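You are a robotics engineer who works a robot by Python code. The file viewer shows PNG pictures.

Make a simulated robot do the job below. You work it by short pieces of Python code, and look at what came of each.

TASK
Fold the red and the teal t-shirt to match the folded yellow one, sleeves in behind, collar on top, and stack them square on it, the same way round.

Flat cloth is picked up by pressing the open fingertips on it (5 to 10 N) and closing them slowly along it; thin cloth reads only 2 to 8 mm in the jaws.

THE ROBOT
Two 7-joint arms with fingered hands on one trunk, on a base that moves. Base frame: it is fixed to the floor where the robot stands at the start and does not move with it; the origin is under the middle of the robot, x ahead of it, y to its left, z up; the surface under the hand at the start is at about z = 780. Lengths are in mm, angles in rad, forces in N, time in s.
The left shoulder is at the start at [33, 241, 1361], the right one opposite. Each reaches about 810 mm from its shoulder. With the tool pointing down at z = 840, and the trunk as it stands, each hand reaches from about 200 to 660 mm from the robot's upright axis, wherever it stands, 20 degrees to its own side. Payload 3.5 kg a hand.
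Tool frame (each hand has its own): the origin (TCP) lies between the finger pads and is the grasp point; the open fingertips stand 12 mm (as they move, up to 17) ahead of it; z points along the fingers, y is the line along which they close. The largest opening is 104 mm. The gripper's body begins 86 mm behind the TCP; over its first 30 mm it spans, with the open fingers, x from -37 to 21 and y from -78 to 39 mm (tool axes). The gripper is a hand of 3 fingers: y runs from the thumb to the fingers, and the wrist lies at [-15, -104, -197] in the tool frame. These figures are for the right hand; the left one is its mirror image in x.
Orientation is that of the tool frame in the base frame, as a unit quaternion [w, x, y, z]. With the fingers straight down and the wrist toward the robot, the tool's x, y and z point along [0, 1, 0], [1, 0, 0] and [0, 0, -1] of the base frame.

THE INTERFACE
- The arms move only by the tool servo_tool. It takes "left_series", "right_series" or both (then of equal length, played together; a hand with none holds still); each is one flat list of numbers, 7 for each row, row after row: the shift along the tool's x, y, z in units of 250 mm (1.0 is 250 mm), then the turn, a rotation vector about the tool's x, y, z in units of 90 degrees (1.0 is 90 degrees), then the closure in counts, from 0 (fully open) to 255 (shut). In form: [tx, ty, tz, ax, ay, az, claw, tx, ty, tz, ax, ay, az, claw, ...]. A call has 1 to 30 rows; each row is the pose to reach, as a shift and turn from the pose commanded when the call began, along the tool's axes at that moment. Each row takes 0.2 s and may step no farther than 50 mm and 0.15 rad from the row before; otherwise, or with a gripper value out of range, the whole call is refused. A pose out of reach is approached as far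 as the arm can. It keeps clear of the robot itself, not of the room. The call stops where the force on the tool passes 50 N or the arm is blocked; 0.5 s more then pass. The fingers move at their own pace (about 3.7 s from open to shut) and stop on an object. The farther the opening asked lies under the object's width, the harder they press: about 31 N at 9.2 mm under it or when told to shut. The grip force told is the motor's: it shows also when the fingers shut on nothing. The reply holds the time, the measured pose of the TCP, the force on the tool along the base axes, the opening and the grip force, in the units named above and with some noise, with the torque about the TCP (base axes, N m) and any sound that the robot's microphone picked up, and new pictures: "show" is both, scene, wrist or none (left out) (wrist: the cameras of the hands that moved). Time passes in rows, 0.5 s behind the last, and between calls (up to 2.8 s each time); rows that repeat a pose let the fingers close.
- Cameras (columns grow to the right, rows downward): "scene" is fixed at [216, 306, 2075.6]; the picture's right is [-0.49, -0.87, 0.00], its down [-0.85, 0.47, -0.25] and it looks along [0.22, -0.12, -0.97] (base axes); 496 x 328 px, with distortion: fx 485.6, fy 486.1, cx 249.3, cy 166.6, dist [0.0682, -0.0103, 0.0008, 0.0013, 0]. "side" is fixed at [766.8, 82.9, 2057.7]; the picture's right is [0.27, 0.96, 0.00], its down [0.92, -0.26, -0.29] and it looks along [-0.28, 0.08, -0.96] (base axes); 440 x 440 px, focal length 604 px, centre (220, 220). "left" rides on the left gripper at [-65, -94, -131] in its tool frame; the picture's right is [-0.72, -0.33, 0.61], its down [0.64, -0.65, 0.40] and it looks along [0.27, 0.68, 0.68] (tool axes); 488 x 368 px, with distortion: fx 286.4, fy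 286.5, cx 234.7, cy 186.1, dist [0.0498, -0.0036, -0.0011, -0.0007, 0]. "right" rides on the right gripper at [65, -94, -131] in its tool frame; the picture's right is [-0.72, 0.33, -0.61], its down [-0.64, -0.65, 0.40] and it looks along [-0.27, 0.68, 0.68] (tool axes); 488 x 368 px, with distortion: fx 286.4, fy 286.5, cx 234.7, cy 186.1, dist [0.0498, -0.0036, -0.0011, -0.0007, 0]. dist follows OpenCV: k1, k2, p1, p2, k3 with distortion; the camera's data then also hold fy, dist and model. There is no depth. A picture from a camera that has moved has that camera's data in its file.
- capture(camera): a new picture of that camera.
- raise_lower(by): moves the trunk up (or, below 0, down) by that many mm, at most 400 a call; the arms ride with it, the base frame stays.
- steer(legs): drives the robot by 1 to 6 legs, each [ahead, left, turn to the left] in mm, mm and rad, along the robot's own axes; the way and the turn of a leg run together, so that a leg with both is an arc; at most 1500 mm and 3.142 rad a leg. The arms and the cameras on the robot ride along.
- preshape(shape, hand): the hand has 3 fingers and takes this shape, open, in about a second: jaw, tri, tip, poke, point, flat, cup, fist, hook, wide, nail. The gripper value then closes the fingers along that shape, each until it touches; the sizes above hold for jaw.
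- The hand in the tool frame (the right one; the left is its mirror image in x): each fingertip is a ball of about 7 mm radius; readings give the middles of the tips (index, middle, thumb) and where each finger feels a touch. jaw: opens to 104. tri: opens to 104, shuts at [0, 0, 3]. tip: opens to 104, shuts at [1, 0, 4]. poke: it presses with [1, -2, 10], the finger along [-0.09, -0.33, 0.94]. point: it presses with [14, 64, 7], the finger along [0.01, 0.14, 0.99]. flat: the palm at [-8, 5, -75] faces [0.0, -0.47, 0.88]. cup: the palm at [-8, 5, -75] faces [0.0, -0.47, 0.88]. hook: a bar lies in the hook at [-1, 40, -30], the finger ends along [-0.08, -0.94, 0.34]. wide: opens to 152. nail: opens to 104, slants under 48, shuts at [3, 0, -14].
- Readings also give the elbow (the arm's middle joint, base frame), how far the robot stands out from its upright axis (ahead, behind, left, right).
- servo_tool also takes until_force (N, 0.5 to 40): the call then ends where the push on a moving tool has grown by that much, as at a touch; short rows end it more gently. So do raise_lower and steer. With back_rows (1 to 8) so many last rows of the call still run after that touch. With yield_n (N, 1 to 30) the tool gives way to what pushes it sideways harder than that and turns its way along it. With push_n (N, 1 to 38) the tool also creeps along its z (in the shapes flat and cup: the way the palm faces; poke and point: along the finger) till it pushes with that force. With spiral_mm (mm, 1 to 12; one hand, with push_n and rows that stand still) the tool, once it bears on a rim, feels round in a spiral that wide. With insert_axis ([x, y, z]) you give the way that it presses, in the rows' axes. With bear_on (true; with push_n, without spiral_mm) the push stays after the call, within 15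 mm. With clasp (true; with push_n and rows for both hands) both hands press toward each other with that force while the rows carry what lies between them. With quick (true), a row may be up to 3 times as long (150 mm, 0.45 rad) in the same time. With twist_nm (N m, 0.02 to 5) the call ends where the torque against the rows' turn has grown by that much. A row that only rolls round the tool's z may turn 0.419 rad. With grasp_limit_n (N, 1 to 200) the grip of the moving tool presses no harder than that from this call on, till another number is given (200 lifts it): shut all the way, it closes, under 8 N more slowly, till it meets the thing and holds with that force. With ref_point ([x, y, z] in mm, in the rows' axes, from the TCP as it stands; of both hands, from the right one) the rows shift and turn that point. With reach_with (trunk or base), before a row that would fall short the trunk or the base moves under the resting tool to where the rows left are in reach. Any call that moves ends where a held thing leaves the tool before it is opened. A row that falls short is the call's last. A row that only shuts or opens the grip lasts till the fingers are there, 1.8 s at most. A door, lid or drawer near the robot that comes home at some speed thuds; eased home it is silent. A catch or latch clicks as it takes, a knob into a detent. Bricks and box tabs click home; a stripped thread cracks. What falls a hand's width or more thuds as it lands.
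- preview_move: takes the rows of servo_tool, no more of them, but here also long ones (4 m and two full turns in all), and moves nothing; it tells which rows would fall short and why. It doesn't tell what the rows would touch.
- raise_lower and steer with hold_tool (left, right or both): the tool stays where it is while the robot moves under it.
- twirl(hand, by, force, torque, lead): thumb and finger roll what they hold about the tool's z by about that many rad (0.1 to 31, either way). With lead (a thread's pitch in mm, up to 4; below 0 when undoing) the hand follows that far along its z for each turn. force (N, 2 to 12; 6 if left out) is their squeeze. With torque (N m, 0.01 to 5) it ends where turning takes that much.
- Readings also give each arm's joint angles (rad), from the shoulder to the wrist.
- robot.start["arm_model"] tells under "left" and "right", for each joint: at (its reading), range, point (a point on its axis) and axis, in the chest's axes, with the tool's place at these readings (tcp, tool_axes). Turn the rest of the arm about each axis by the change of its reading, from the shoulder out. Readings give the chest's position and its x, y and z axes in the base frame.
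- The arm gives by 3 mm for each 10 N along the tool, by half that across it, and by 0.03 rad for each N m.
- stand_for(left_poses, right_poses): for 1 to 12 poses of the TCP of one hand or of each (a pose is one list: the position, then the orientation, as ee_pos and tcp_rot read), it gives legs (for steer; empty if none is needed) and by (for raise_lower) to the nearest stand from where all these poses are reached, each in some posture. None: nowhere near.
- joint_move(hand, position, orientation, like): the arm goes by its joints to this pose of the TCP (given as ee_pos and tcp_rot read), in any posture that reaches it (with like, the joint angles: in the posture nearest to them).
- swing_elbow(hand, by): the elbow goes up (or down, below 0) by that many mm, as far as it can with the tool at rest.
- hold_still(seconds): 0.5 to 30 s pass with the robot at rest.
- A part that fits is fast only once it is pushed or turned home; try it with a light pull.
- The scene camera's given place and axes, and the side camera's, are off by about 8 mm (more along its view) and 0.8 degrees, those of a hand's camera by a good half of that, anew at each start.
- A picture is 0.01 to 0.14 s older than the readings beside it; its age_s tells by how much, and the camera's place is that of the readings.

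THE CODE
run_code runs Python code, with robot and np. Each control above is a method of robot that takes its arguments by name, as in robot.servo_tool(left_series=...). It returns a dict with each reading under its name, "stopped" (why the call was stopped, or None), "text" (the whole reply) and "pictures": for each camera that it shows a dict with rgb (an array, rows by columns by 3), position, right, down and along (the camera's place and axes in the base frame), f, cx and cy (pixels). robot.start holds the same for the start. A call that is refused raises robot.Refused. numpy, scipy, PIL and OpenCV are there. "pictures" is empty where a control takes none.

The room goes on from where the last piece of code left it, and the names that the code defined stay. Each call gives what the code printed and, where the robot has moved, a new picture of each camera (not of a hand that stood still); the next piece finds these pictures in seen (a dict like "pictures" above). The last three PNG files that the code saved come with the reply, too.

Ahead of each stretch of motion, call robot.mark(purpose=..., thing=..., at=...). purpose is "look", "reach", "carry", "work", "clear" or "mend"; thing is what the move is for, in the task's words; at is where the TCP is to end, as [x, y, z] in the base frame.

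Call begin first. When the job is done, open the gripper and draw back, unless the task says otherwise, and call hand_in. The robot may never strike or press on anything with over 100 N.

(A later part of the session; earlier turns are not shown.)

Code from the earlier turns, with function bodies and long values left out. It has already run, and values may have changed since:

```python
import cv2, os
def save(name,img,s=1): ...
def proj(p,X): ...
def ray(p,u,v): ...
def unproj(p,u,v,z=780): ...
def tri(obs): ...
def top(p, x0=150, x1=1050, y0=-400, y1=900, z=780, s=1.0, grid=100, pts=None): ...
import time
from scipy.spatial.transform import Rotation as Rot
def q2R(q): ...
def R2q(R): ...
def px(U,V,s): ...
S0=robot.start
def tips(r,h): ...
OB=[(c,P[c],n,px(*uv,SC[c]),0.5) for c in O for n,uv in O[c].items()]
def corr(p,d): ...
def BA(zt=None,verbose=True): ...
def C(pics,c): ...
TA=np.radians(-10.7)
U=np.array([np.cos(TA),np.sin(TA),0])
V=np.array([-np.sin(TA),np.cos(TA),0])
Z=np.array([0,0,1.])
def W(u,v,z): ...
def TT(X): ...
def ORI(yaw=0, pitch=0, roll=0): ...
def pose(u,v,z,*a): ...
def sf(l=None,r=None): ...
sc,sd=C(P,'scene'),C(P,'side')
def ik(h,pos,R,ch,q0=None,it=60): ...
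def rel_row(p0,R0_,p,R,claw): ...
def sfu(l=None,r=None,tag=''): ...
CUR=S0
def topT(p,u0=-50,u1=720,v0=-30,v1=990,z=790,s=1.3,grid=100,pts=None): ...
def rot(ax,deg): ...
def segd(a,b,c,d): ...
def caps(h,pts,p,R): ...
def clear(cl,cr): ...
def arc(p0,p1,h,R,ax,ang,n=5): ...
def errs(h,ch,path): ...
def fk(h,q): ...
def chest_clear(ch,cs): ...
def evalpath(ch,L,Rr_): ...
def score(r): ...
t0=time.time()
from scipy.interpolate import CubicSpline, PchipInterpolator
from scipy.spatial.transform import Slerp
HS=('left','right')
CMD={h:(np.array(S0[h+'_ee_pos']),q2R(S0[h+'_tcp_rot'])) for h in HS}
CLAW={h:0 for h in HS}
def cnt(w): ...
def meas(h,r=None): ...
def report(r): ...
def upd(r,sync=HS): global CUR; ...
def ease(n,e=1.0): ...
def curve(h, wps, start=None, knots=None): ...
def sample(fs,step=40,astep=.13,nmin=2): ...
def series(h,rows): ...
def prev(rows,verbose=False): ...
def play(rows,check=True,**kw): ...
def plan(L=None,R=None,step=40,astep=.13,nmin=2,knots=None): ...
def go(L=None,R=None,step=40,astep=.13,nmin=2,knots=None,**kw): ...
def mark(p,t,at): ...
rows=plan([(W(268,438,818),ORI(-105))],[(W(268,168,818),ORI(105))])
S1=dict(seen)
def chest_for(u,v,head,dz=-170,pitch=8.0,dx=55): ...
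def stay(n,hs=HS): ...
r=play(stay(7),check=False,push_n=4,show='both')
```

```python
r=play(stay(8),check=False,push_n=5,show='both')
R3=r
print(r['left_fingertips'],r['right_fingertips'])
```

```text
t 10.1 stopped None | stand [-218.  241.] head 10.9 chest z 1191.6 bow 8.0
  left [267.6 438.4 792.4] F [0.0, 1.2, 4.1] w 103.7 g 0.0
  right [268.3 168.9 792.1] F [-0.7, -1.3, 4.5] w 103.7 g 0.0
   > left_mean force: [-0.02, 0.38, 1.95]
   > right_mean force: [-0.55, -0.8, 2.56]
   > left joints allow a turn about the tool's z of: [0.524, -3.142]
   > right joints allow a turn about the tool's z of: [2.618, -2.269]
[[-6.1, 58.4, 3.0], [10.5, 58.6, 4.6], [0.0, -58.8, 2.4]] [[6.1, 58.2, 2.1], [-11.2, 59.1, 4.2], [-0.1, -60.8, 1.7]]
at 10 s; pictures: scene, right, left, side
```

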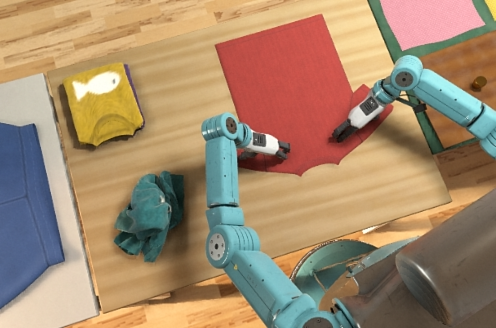

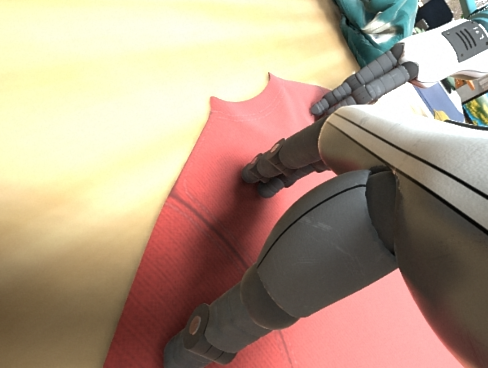

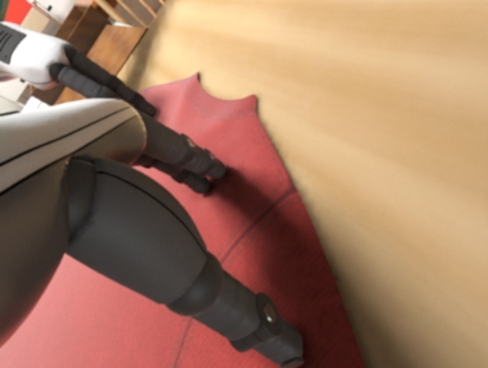

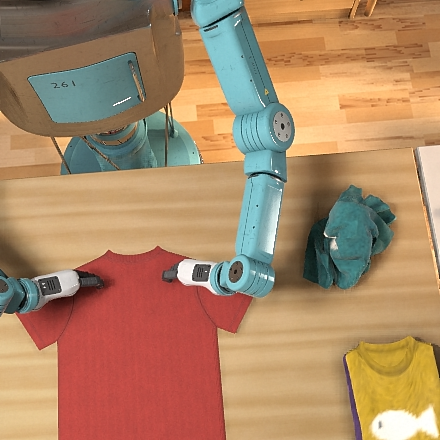

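```python
def refine(p,uv,w=4):
    g=cv2.cvtColor(p['rgb'],cv2.COLOR_RGB2GRAY).astype(np.float32)
    return tuple(cv2.cornerSubPix(g,np.array([[uv]],np.float32),(w,w),(-1,-1),(3,30,.01))[0,0].astype(float))
new=[('right',R3['pictures']['right'],'cR',(211,97)),('right',R3['pictures']['right'],'cL',(270,73)),('right',R3['pictures']['right'],'shR',(171,194)),
('left',R3['pictures']['left'],'cR',(198,73)),('left',R3['pictures']['left'],'cL',(256,95)),('left',R3['pictures']['left'],'shL',(297,190)),
('left',S1['left'],'apL',(251,101)),('left',S1['left'],'slLl',(226,110)),('left',S1['left'],'shL',(310,168)),('left',S1['left'],'cL',(420,151)),('left',S1['left'],'hemL',(216,14)),('right',S1['right'],'apR',(199,287))]
ims=[]
for c,p,n,uv in new:
    im=cv2.getRectSubPix(p['rgb'],(31,31),(float(uv[0]),float(uv[1]))); im=cv2.resize(im,None,fx=8,fy=8,interpolation=cv2.INTER_CUBIC); cv2.circle(im,(124,124),2,(0,255,0),-1); ims.append(im)
    OB.append((c,p,n,uv,1.0))
save('a.png',np.vstack([np.hstack(ims[:6]),np.hstack(ims[6:])]))
D,PT,ZT=BA(780)
for n in PT: print(n,TT(PT[n]).round(0))
```

```text
cost 34.83933168334637 z 780.3399227556532
[ 0.   0.3 -0.2 -0.8 -0.3 -1.8  0.1 -1.8 -0.6 -0.8 -0.1 -0.2  0.5  1.3
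  0.9 -1.3  1.1  1.8 -0.6  0.5  1.1 -0.8 -1.2 -0.5  0.7 -0.3  0.5 -1.2
 -0.3  1.1  0.3 -0.9 -0.4 -0.3  0.1  0.6 -0.3 -0.3 -0.1  0.3  0.2  0.
  0.  -0.8 -0.   1.7 -0.1 -0.2 -0.3 -0.   0.   0.  -0.  -0.   0.3 -0.
 -0.1 -0.9 -0.2 -0.2  0.9  0.1  1.5  0.9 -0.4 -0.1  0.1 -0.   0.  -0.1
 -0.3 -0.2 -1.1 -0.7 -0.5  0.6  2.1  0.4  0.7  0.3  0.2 -0.3  0.3 -0.3
  0.2  0.1  0.8 -0.3 -1.1  0.2  0.3  0.2  0.9 -1.2 -0.6  0.2  0.   0.6
 -1.5  0.   0.2 -0.5  0.   0.5 -0.4  1.9 -0.4 -1.5  0.8 -0.6 -0.8 -0.2
 -0.1 -0.3  0.7  0.2  0.7  0.2 -0.9 -0.6 -1.2  0.9 -1.5  0.3  0.1  1.1
  0.4  1.1 -0.8  0.8 -0.6]
scene [ 0.2  1.5 -1.9] [-0.4  -0.18 -0.91]
side [ 0.7 -9.  -5.7] [-0.41 -0.06 -0.11]
left [1.4 3.6 4.7] [-0.37  0.32  0.51]
right [-1.5  1.4  5.3] [-0.24 -0.33 -0.14]
apL [616.4 118.4]
apR [ 553.4 -211.8]
cL [411.2  40. ]
cR [391.6 -66.1]
hemL [873.6  68.5]
hemR [ 813.1 -256.5]
shL [468.4 118.2]
shR [ 416.4 -158.5]
slLl [640.1 152.4]
slLu [558.6 222.9]
slRl [ 562.8 -249.7]
slRu [ 463.2 -287.4]
tFL [1021.8  530.9]
tNL [341.2 660.1]
tNR [ 164.  -278.7]
apL [371. 471.   0.]
apR [370. 135.   0.]
cL [184. 356.   0.]
cR [184. 248.   0.]
hemL [633. 470.   0.]
hemR [634. 139.   0.]
shL [225. 444.   0.]
shR [226. 162.   0.]
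slLl [388. 509.   0.]
slLu [295. 563.   0.]
slRl [386. 100.   0.]
slRu [296.  44.   0.]
tFL [693. 952.   0.]
tNL [ -0. 952.   0.]
tNR [-0. -3.  0.]
at 10 s; pictures: a.png
```

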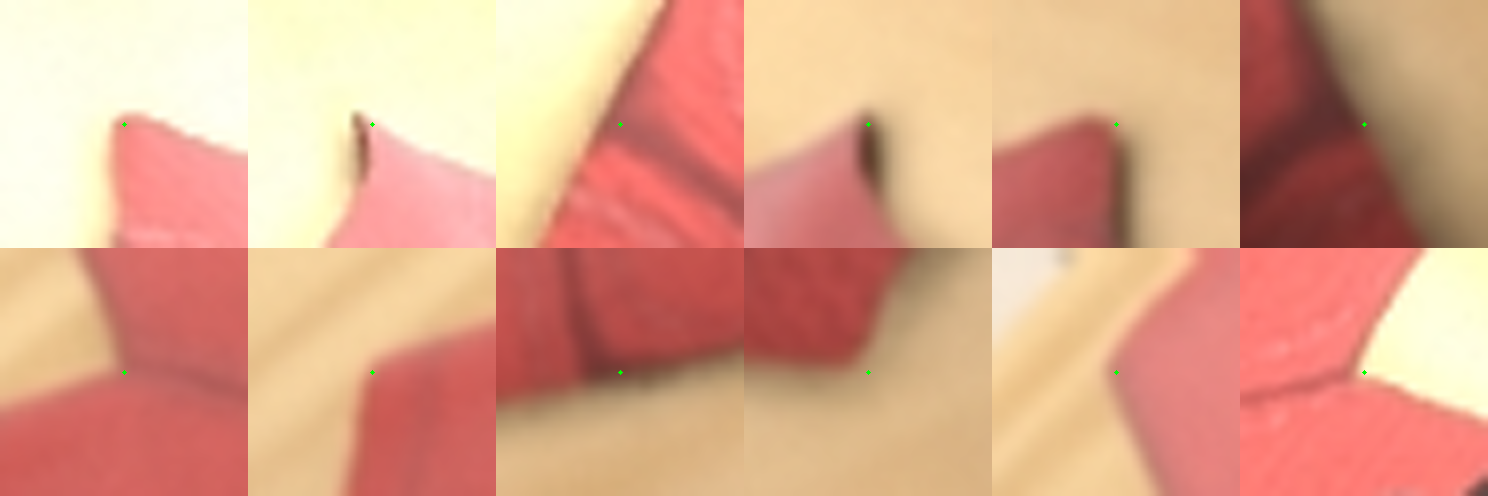

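```python
sh=-125*U+25*V
mark('work','red t-shirt',CMD['left'][0]+sh)
r=go([(CMD['left'][0]+sh,)],[(CMD['right'][0]+sh,)],step=14,push_n=4,show='both')
def look(pics=None,name='a.png',**kw):
    pics=pics or {c:robot.capture(camera=c)['pictures'][c] for c in('scene','side')}
    kw.setdefault('z',783)
    save(name,np.hstack([topT(C(pics,c),**kw) for c in('scene','side')])); return pics
_=look(r['pictures'],u0=0,u1=660,v0=0,v1=660,s=1.4,grid=50)
```

```text
t 13.1 stopped None | stand [-218.  241.] head 10.9 chest z 1191.6 bow 8.0
  left [143.3 462.8 792.2] F [1.0, -1.3, 3.9] w 103.7 g 0.1
  right [143.5 193.7 792. ] F [1.3, -1.0, 4.4] w 103.3 g 0.2
   > left joints allow a turn about the tool's z of: [2.443, -2.618]
   > right joints allow a turn about the tool's z of: [1.92, -3.665]
Traceback (most recent call last):
  File "code19", line 9, in <module>
    _=look(r['pictures'],u0=0,u1=660,v0=0,v1=660,s=1.4,grid=50)
  File "code19", line 8, in look
    save(name,np.hstack([topT(C(pics,c),**kw) for c in('scene','side')])); return pics
                              ~^^^^^^^^
  File "code5", line 39, in C
    def C(pics,c): return corr(pics[c],D[c])
                               ~~~~^^^
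KeyError: 'side'
at 13 s; pictures: scene, right, left, side
```

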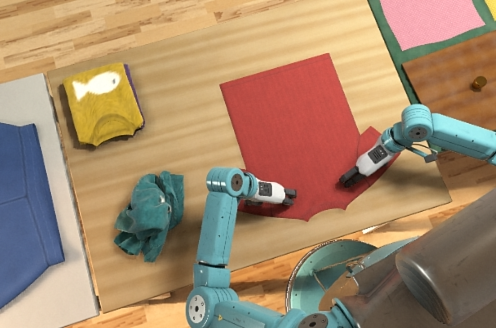

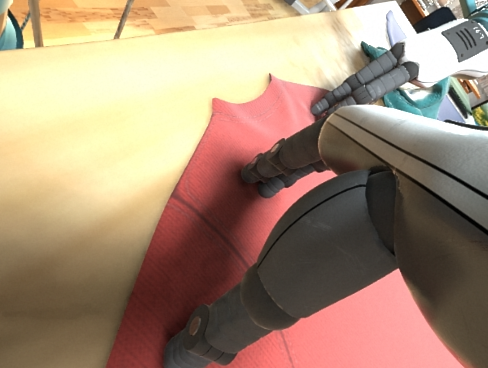

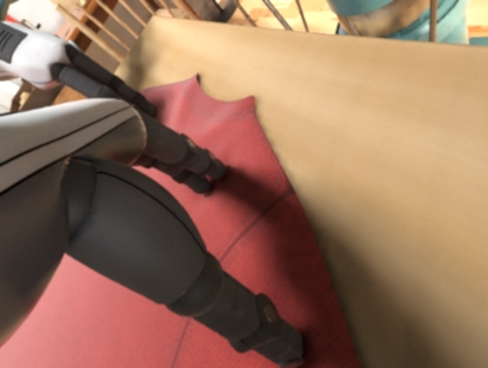

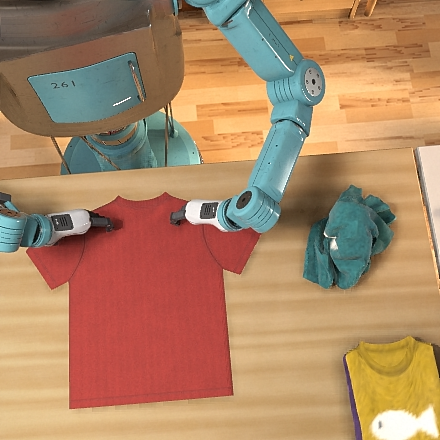

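```python
def grab(cs=('scene','side'),n=1):
    out={}
    for c in cs:
        ps=[robot.capture(camera=c)['pictures'][c] for _ in range(n)]
        p=dict(ps[0]); p['rgb']=np.mean([q['rgb'] for q in ps],0).round().astype(np.uint8); out[c]=p
    return out
def look(pics=None,name='a.png',cams=('scene','side'),**kw):
    pics=pics or grab(cams,3)
    kw.setdefault('z',783)
    save(name,np.hstack([topT(C(pics,c),**kw) for c in cams])); return pics
_=look(u0=0,u1=600,v0=0,v1=660,s=1.4,grid=50)
VC=328
t0=time.time(); RES=[]
for us in(-200,-170):
  for vs in(-90,-60,-30,0):
    for head in(20,27,34):
      for yn in(-90,-70):
        for yf in(35,55):
          for rn in(0,25):
            ch=chest_for(us,vs,head)
            N=arc(W(175,235,792),W(175,-55,800),120,ORI(yn),U,rn,3); F=arc(W(495,150,792),W(495,22,800),60,ORI(yf),U,35,3)
            r=evalpath(ch,N,F); RES.append((score(r),us,vs,head,yn,yf,rn,r))
RES.sort(key=lambda x:-x[0])
for r in RES[:15]: print(r)
```

```text
(57, -170, -90, 34, -90, 35, 0, (0, 131, 57, 547, np.float64(0.29)))
(54, -170, -90, 34, -90, 55, 0, (0, 145, 57, 556, np.float64(0.29)))
(52, -170, -60, 27, -90, 35, 0, (0, 131, 59, 557, np.float64(0.36)))
(51, -170, -90, 34, -70, 35, 0, (0, 140, 51, 547, np.float64(0.37)))
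(51, -170, -90, 34, -70, 55, 0, (0, 154, 51, 556, np.float64(0.37)))
(51, -170, 0, 20, -90, 35, 0, (0, 127, 51, 554, np.float64(0.33)))
(49, -170, -30, 27, -90, 35, 0, (0, 131, 49, 541, np.float64(0.28)))
(49, -170, -30, 27, -90, 55, 0, (0, 145, 49, 552, np.float64(0.28)))
(46, -170, -60, 27, -70, 35, 0, (0, 140, 46, 557, np.float64(0.42)))
(44, -200, -60, 34, -70, 35, 0, (0, 140, 44, 552, np.float64(0.23)))
(np.float64(44.0), -170, -60, 34, -90, 35, 0, (0, 131, 45, 529, np.float64(0.22)))
(np.float64(44.0), -170, -60, 34, -90, 55, 0, (0, 145, 45, 540, np.float64(0.22)))
(38, -200, -60, 34, -70, 55, 0, (0, 148, 44, 564, np.float64(0.23)))
(38, -200, -30, 27, -90, 35, 0, (0, 128, 48, 564, np.float64(0.21)))
(38, -200, -30, 27, -70, 35, 0, (0, 134, 46, 564, np.float64(0.29)))
at 13 s; pictures: a.png
```

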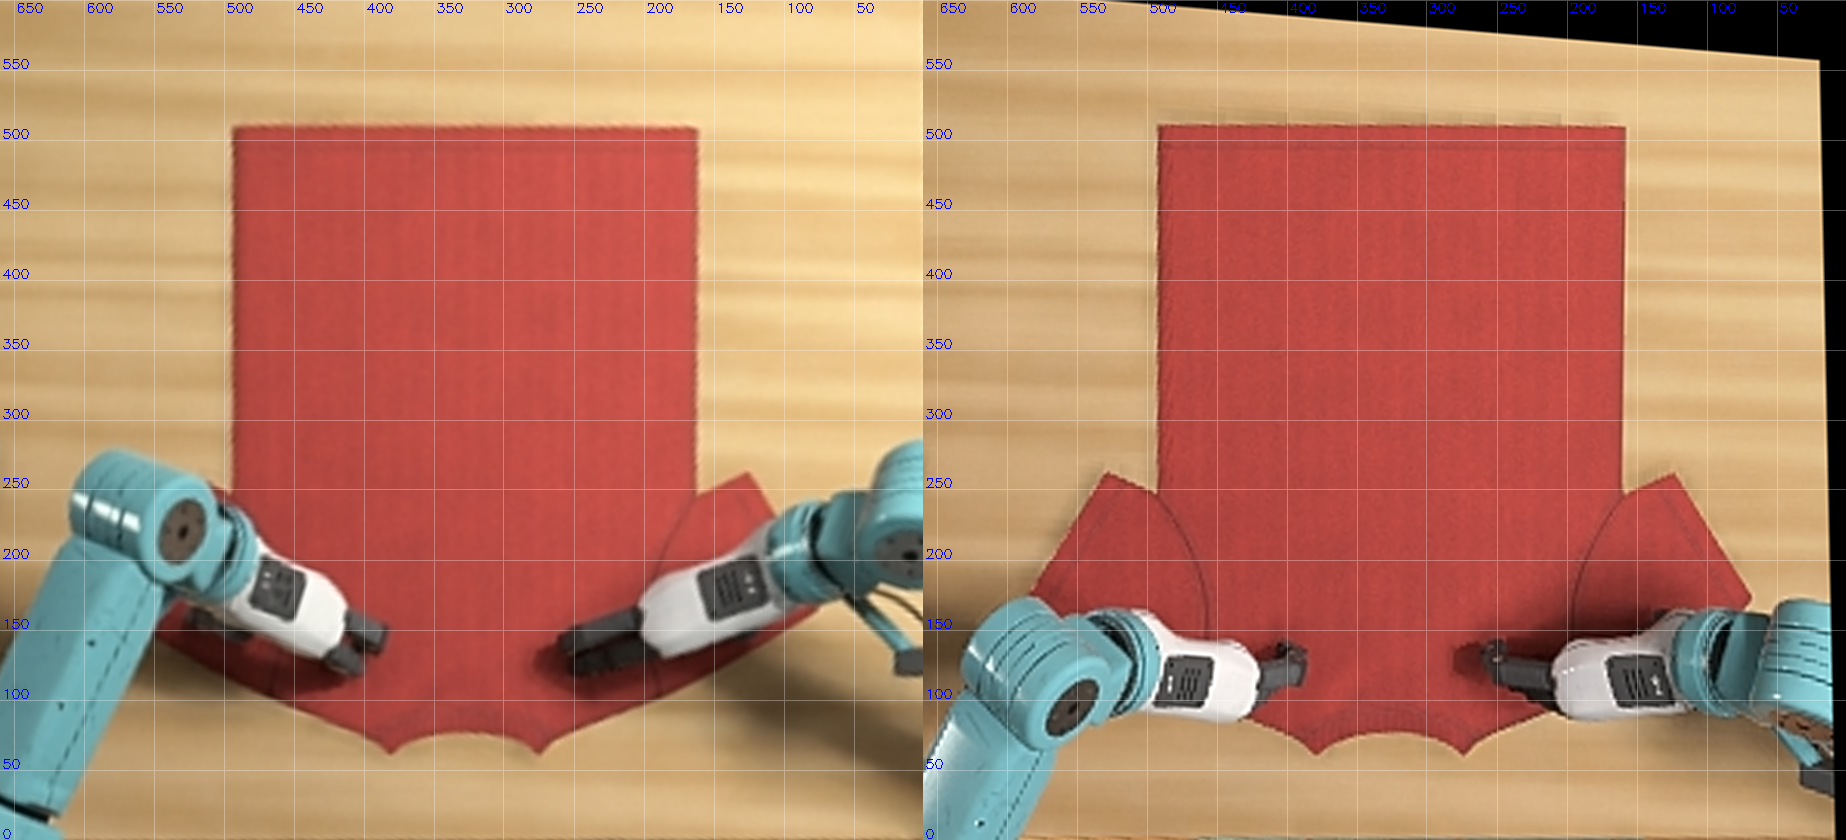

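```python
def leg_to(u,v,head):
    x,y,h=CUR['robot x, y, heading']; X=W(u,v,0); t=TA+np.radians(head)-h
    d=np.array([[np.cos(h),np.sin(h)],[-np.sin(h),np.cos(h)]])@(X[:2]-[x,y])
    if abs(t)>1e-3: d=np.linalg.solve(np.array([[np.sin(t),-(1-np.cos(t))],[1-np.cos(t),np.sin(t)]])/t,d)
    return [float(d[0]),float(d[1]),float(t)]
def drive(u,v,head,**kw): return upd(robot.steer(legs=[leg_to(u,v,head)],**kw))
mark('clear','red t-shirt',W(160,475,850))
r=go([(W(145,463,815),None,10),(W(160,475,850),ORI(-92),60)],[(W(145,194,815),None,10),(W(215,215,855),ORI(85),60)],nmin=5)
mark('reach','red t-shirt',W(176,560,800))
r=drive(-172,VC-35,25)
```

```text
t 14.8 stopped None | stand [-218.  241.] head 10.9 chest z 1191.5 bow 8.0
  left [159.9 475.4 849.7] F [-0.6, -0.2, -0.5] w 77.8 g 0.1
  right [214.9 214.3 855.3] F [-0.6, 0.4, 0.2] w 78.8 g 0.0
   > left joints allow a turn about the tool's z of: [2.618, -2.618]
   > right joints allow a turn about the tool's z of: [1.92, -3.142]
t 16.3 stopped None | stand [-166.  294.] head 25.1 chest z 1191.5 bow 8.0
  left [137.4 611.9 849.2] F [0.0, -1.0, -0.2] w 78.5 g 0.1
  right [254.2 372.5 854.7] F [-0.2, 0.1, 0.0] w 80.3 g 0.0
at 16 s; pictures: scene, right, left, side
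```

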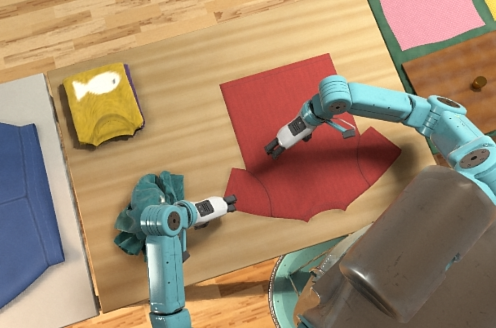

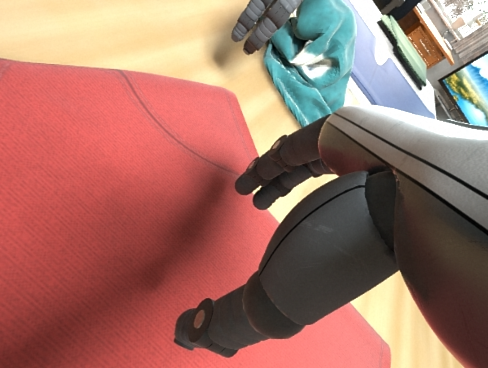

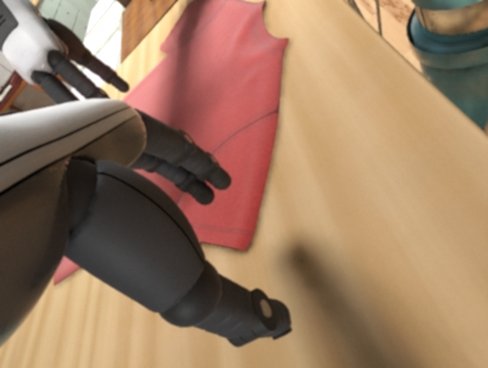

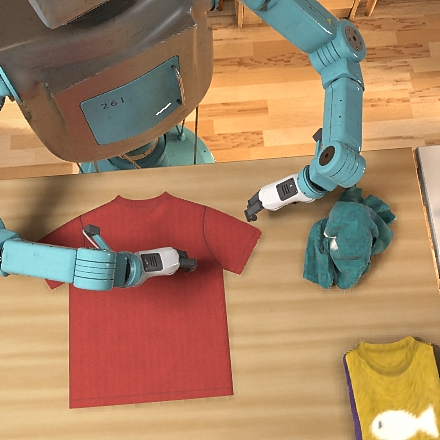

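```python
WG=cnt(35)
RL,RR=ORI(-82),ORI(12)
pL,pR=W(176.5,559,806),W(477,476,806)
rows=plan([(W(165,575,840),),(pL,RL,WG)],[(W(440,462,845),ORI(25)),(pR,RR,WG)],nmin=11)
for h in HS:
    n=len(rows[h]); rows[h]=[(p,R,min(WG,CLAW[h]+14*(i+1))) for i,(p,R,c) in enumerate(rows[h])]
fold=sample({'left':curve('left',[(W(178,430,890),rot(U,8)@RL),(W(178,295,802),rot(U,15)@RL)],start=(pL,RL,WG)),'right':curve('right',[(W(460,415,842),rot(U,20)@RR),(W(460,350,802),rot(U,40)@RR)],start=(pR,RR,WG))})
ok=prev({h:rows[h]+fold[h] for h in HS},True)
if ok:
    mark('reach','red t-shirt',pL)
    r=play(rows,show='wrist'); print(r['left_fingertips'],r['right_fingertips'])
```

```text
PREVIEW every row is in reach
left fingertips at the last pose, as now bent (base frame): [[386.0, -63.0, 786.0], [403.0, -64.0, 787.0], [396.0, 28.0, 812.0]]
right fingertips at the last pose, as now bent (base frame): [[727.0, -12.0, 809.0], [729.0, -25.0, 799.0], [634.0, -15.0, 793.0]]
t 19.7 stopped None | stand [-165.  295.] head 25.1 chest z 1191.6 bow 8.0
  left [176.7 559.1 806.4] F [-0.5, -0.6, -0.1] w 33.8 g 0.1
  right [476.6 476.2 806.5] F [0.0, -0.3, -0.1] w 32.8 g 0.1
   > left joints allow a turn about the tool's z of: [2.443, -2.443]
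   > right joints allow a turn about the tool's z of: [0.524, -1.222]
[[-6.3, 24.9, 3.5], [11.5, 24.8, 4.2], [0.4, -24.5, 3.7]] [[5.3, 24.3, 4.2], [-10.8, 23.7, 4.5], [-0.6, -26.1, 2.9]]
at 20 s; pictures: scene, right, left, side
```

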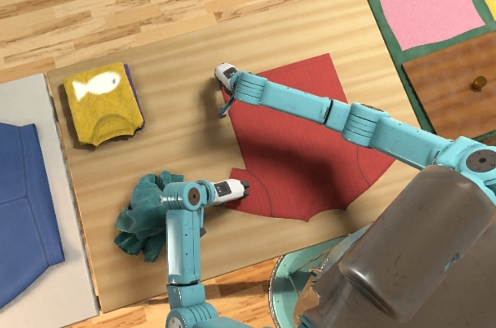

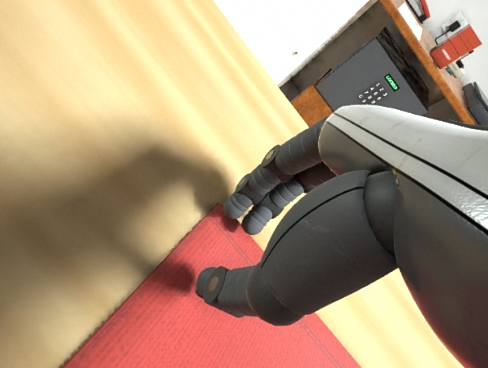

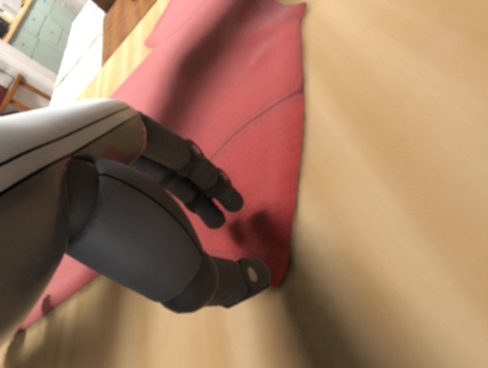

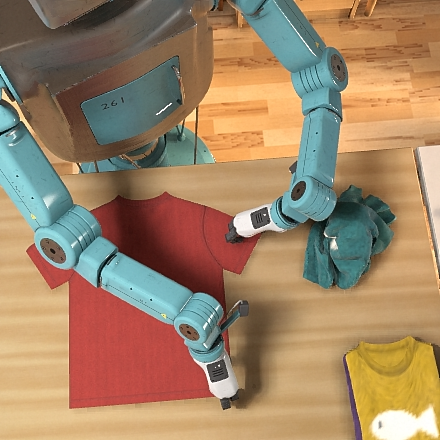

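```python
pl,pr=C(seen,'left'),C(seen,'right')
print(TT(unproj(pl,281,288,783)),TT(unproj(pr,218,203,783)))
for h in HS: print([TT(t).round(1) for t in tips(CUR,h)])
save('a.png',np.hstack([topT(pl,110,270,480,640,z=783,s=4,grid=20,pts=[TT(t) for t in tips(CUR,'left')]),topT(pr,390,550,400,560,z=783,s=4,grid=20,pts=[TT(t) for t in tips(CUR,'right')])]))
```

```text
[171.43837341 587.9552982  783.        ] [506.89057077 493.32232645 783.        ]
[array([174. , 533.6, 802.9]), array([191.6, 536.2, 802.2]), array([173.6, 583.4, 802.7])]
[array([499.3, 486.3, 802.2]), array([502. , 470.4, 801.9]), array([451.1, 470.2, 803.7])]
at 20 s; pictures: a.png
```

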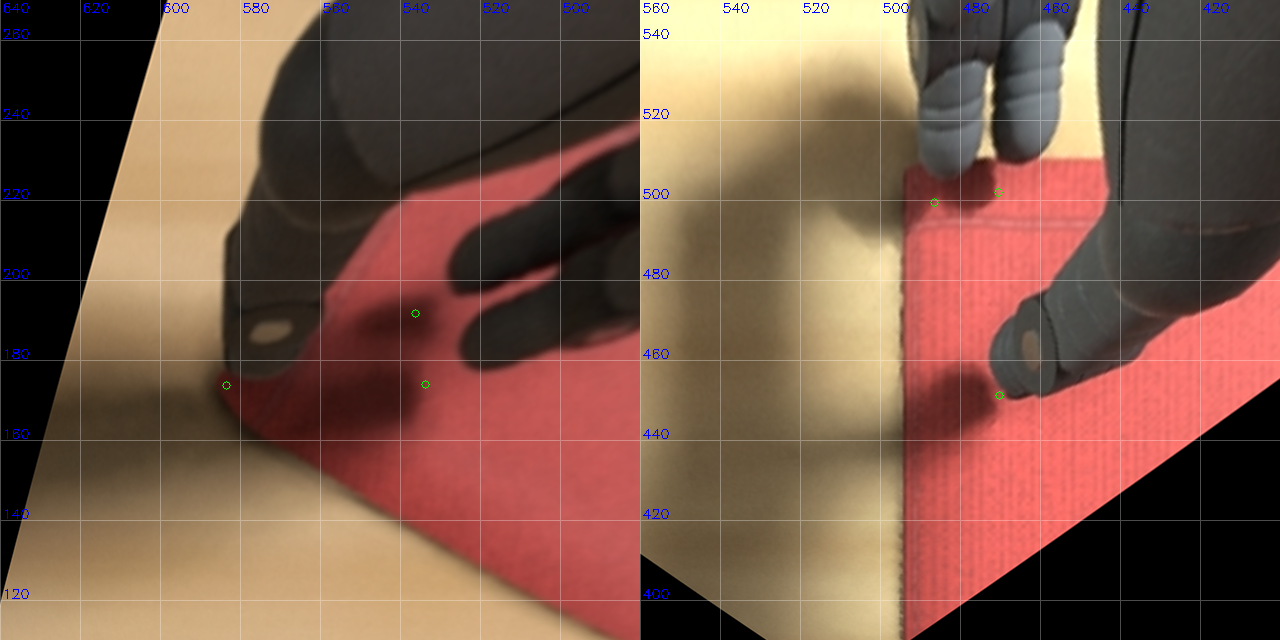

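```python
def pinch(shift,z=793,push=6,dxy=None,pre=3,per=4.0,post=3,show='wrist'):
    # shift: {hand: mm along tool y while closing}
    hs=list(shift)
    tg={h:np.r_[CMD[h][0][:2],(z[h] if isinstance(z,dict) else z)]+(dxy[h] if dxy and h in dxy else 0) for h in hs}
    if max(np.linalg.norm(tg[h]-CMD[h][0]) for h in hs)>1:
        play(sample({h:curve(h,[(tg[h],)]) for h in hs},step=8),check=False)
    n=int(np.ceil(max(255-CLAW[h] for h in hs)/255*104/per)); rows={}
    for h in hs:
        p,R=CMD[h]; c=CLAW[h]; y=R[:,1].copy(); y[2]=0; y/=np.linalg.norm(y)
        rows[h]=[(p,R,c)]*pre+[(p+y*shift[h]*(i+1)/n,R,c+(255-c)*(i+1)/n) for i in range(n)]
        rows[h]+=[rows[h][-1]]*post
    return play(rows,check=False,push_n=push,show=show)
mark('reach','red t-shirt',W(178,542,792))
r=pinch({'left':15,'right':-15},dxy={'right':3*V})
print(r['left_fingertips'],r['right_fingertips'])
save('a.png',np.hstack([r['pictures']['left']['rgb'][120:340,120:340],r['pictures']['right']['rgb'][120:340,130:350]]),4)
```

```text
t 20.5 stopped None | stand [-165.  295.] head 25.1 chest z 1191.7 bow 8.0
  left [176.7 558.8 793.7] F [-0.4, 0.6, 2.6] w 33.8 g 0.1
  right [477.4 478.4 794.1] F [0.0, -0.3, 2.1] w 33.1 g 0.0
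   > left joints allow a turn about the tool's z of: [2.443, -2.443]
   > right joints allow a turn about the tool's z of: [0.524, -1.047]
t 23.8 stopped stopped in row 14 (right hand): the held thing left the tool; the commanded pose is now the measured one | stand [-166.  294.] head 25.1 chest z 1191.6 bow 8.0
  left [178.4 545.1 793.2] F [0.0, -0.6, 2.1] w 4.7 g 30.9
  right [463.7 476.8 793.2] F [0.3, -0.1, 6.5] w 0.0 g 0.0
   > left_mean force: [-0.55, 1.87, 7.44]
   > right_mean force: [1.74, -0.73, 7.21]
   > left joints allow a turn about the tool's z of: [2.443, -2.269]
   > right joints allow a turn about the tool's z of: [0.524, -1.222]
   > stopped in row 14 (right hand): the held thing left the tool; the commanded pose is now the measured one
[[-6.4, 10.3, 4.6], [10.5, 5.7, 2.5], [-1.5, -4.2, 0.0]] [[6.4, 5.9, 4.6], [-10.9, 3.8, 4.3], [-0.8, -2.9, 1.5]]
at 24 s; pictures: scene, right, left, side, a.png
```

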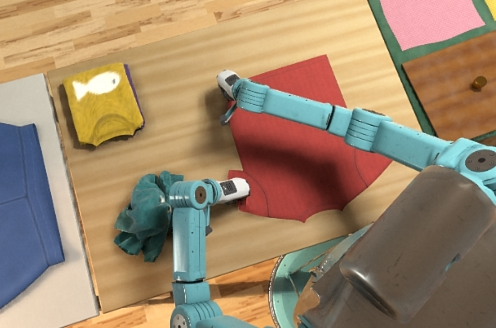

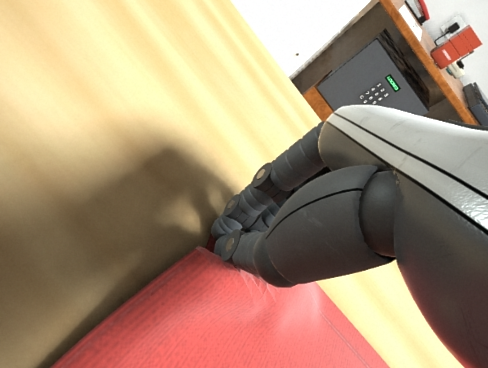

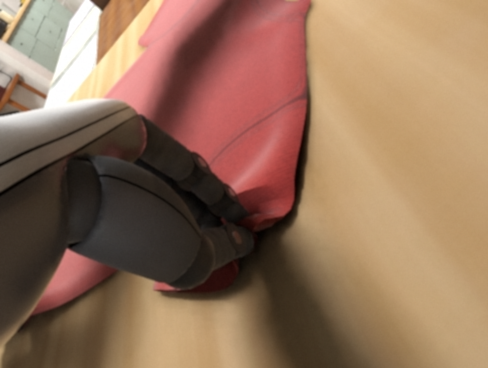

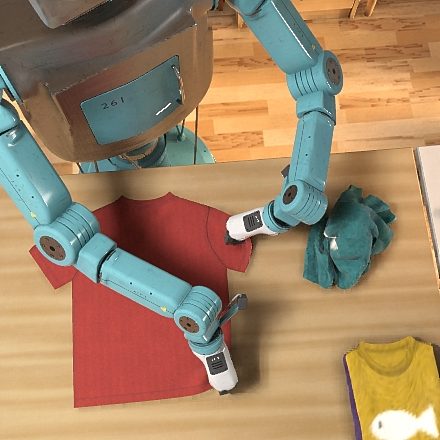

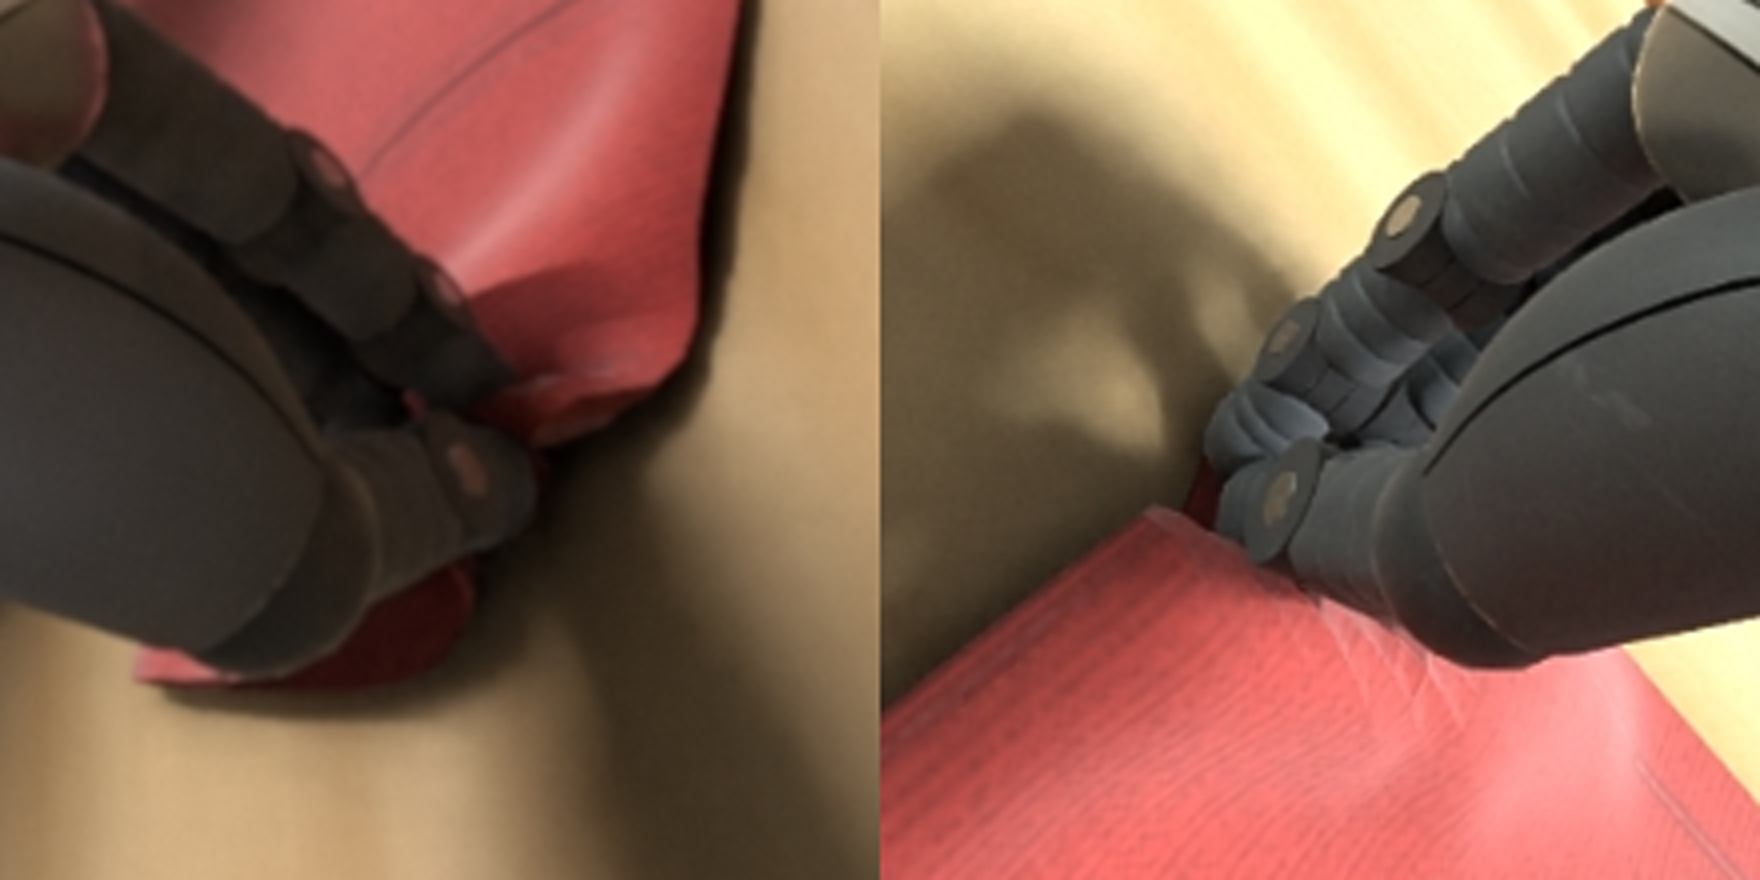

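```python
print(CUR['text'])
print({h:(TT(CMD[h][0]).round(1),CLAW[h]) for h in HS})
pics=grab(('scene','side','right','left'),2)
look(pics,u0=0,u1=600,v0=0,v1=660,s=1.4,grid=50)
save('b.png',np.hstack([pics['left']['rgb'],pics['right']['rgb']]),2)
save('c.png',topT(C(pics,'right'),360,540,380,560,z=783,s=4,grid=20,pts=[TT(t) for t in tips(CUR,'right')]))
```

```text
t: 23.8
left_ee_pos: [441.1, 226.7, 793.2]
left_tcp_rot: [0.0, 1.0, -0.022, 0.001]
left_wrist_force: [0.0, -0.6, 2.1]
left_mean force: [-0.55, 1.87, 7.44]
left_ft_torque: [-0.06, -0.03, 0.03]
left_width: 4.7
left_grasp_force: 30.9
left_shape: jaw
left_fingertips: [[-6.4, 10.3, 4.6], [10.5, 5.7, 2.5], [-1.5, -4.2, 0.0]]
left_joint angles: [0.723, 0.433, -0.778, 1.602, 1.285, -1.457, -1.124]
left_elbow: [205.0, 441.0, 965.0]
right_ee_pos: [708.8, 106.6, 793.2]
right_tcp_rot: [0.001, 0.698, 0.716, 0.004]
right_wrist_force: [0.3, -0.1, 6.5]
right_mean force: [1.74, -0.73, 7.21]
right_ft_torque: [0.0, 0.0, 0.02]
right_width: 0.0
right_grasp_force: 0.0
right_shape: jaw
right_fingertips: [[6.4, 5.9, 4.6], [-10.9, 3.8, 4.3], [-0.8, -2.9, 1.5]]
right_joint angles: [0.929, 0.024, -0.702, 1.018, 0.014, -1.201, 0.866]
right_elbow: [402.0, -106.0, 992.0]
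left joints allow a turn about the tool's z of: [2.443, -2.269]
right joints allow a turn about the tool's z of: [0.524, -1.222]
trunk travel left (down, up): [-286.0, 468.0]
robot x, y, heading: [56.6, 44.3, 0.251]
stands out: [690.0, 240.0, 420.0, 310.0]
chest position: [103.5, 55.1, 1191.6]
chest axes: [[0.96, 0.2432, -0.1385], [-0.2455, 0.9694, 0.0], [0.1343, 0.0341, 0.9904]]
stopped in row 14 (right hand): the held thing left the tool; the commanded pose is now the measured one
{'left': (array([178.4, 545.1, 793.2]), 255.0), 'right': (array([463.7, 476.8, 791.3]), 255.0)}
at 25 s; pictures: a.png, b.png, c.png
```

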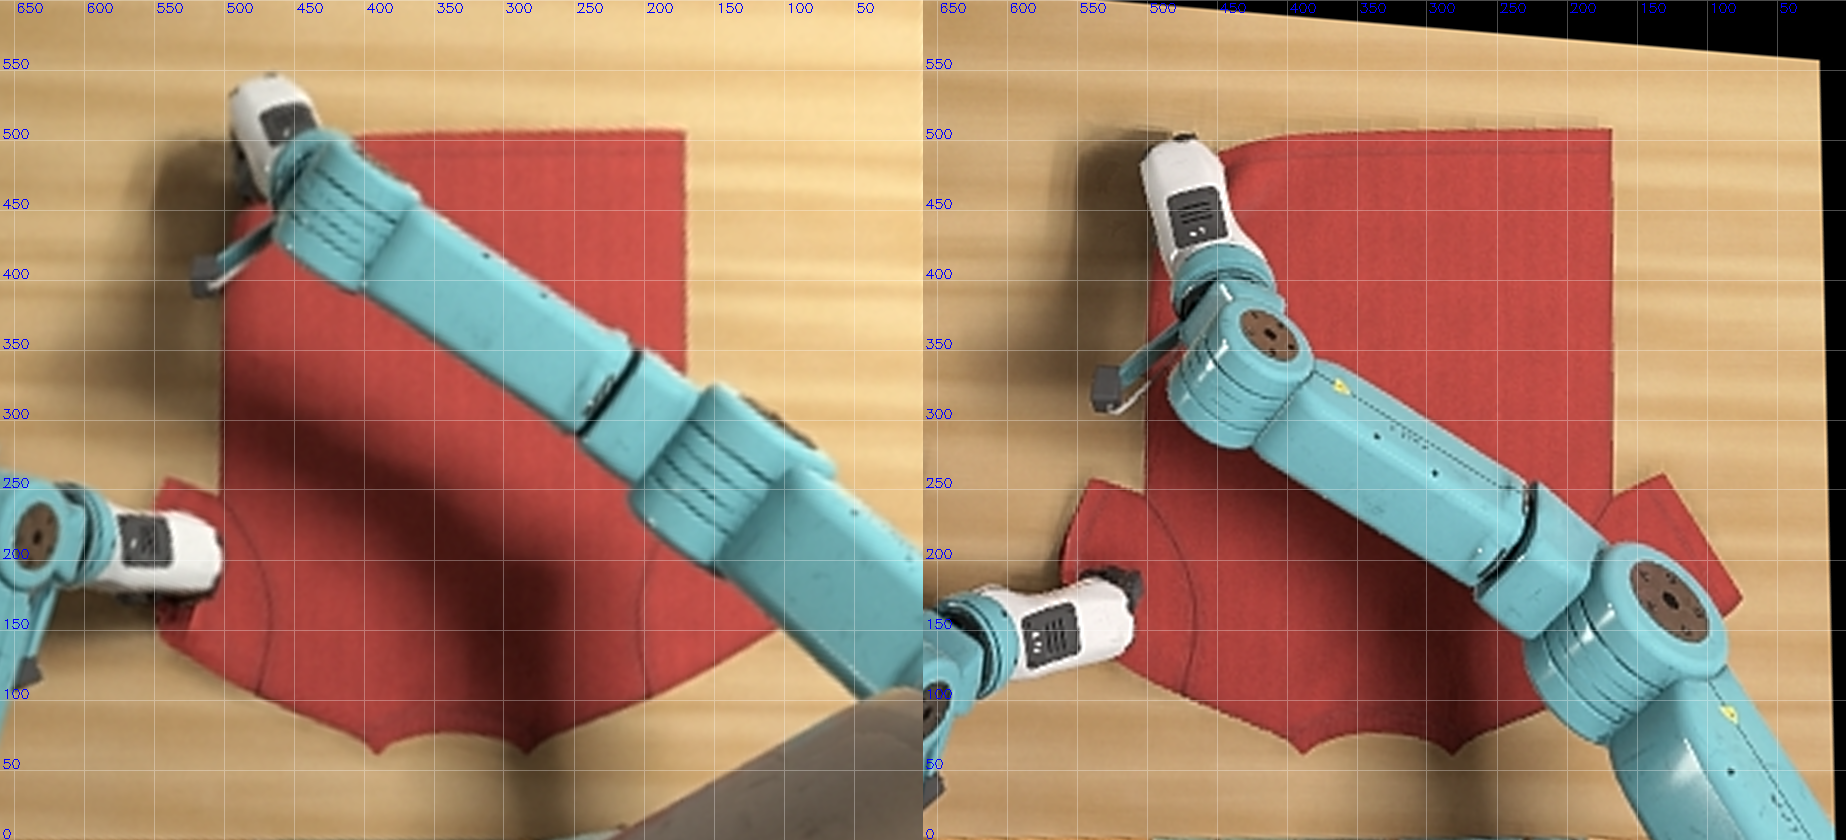

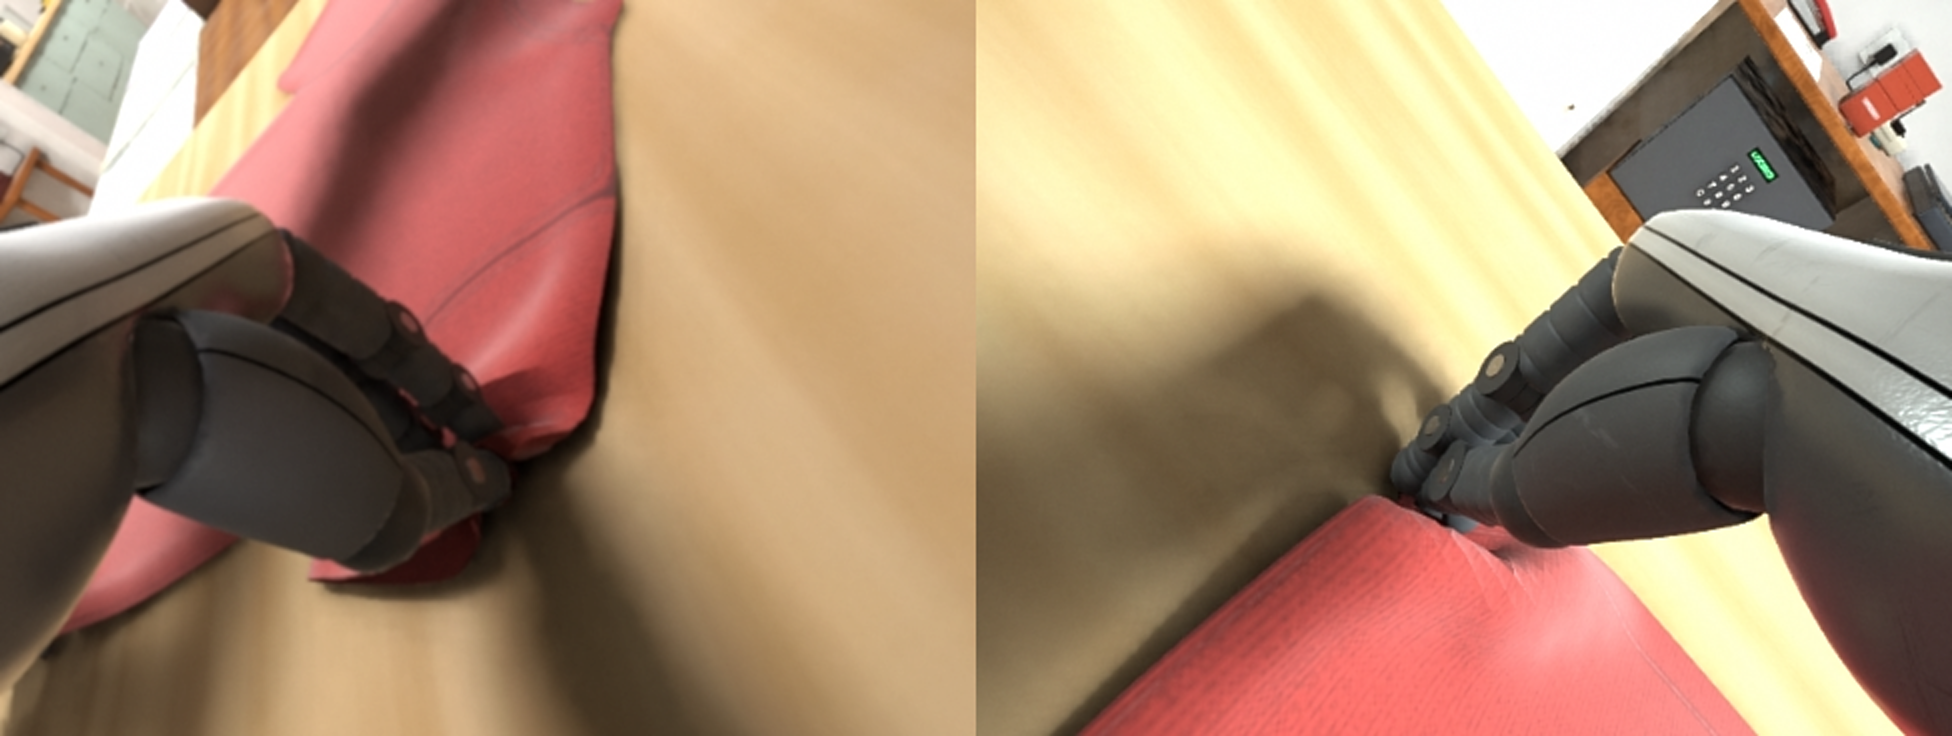

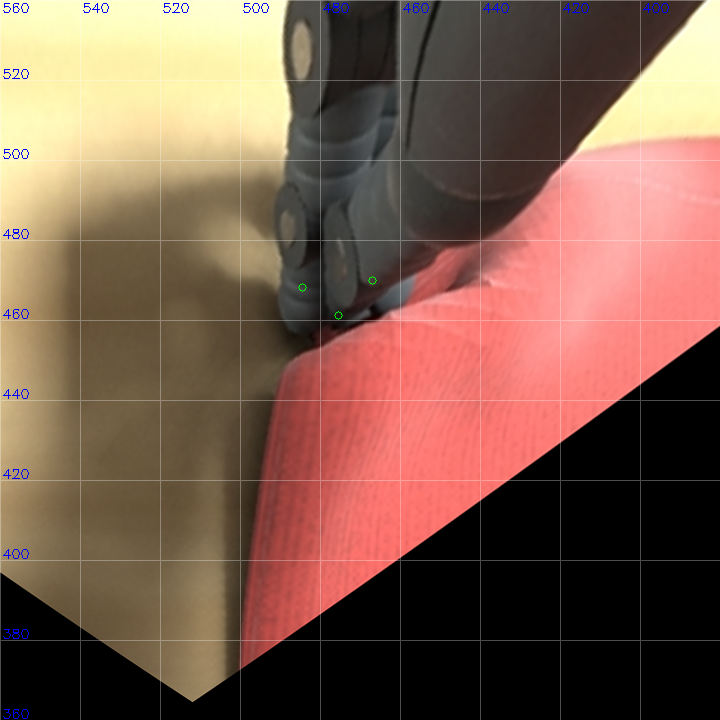

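```python
mark('mend','red t-shirt',W(470,480,815))
p=CMD['right'][0]
rows={'right':[(p+Z*6,RR,255),(p+Z*14,ORI(12,1),245)]}
rows['right']+=[(p+Z*(18+min(i,4))+(U*8+V*5)*(i+1)/8,ORI(12,1+5*(i+1)/8),max(cnt(42),245-14*(i+1))) for i in range(8)]
r=play(rows,show='wrist')
print(r['right_fingertips'])
pr=C(r['pictures'],'right')
save('c.png',topT(pr,380,560,380,560,z=783,s=4,grid=20,pts=[TT(t) for t in tips(CUR,'right')]))
```

```text
t 27.1 stopped None | stand [-165.  295.] head 25.1 chest z 1191.7 bow 8.0
  left [178.8 545.4 793.3] F [0.5, -0.2, 3.3] w 2.9 g 31.0
  right [471.7 481.2 812. ] F [-0.1, -0.1, -0.4] w 42.5 g 0.0
   > right joints allow a turn about the tool's z of: [0.698, -1.396]
[[6.6, 27.2, 4.4], [-11.0, 27.8, 4.8], [0.4, -29.7, 2.7]]
at 27 s; pictures: scene, right, side, c.png
```

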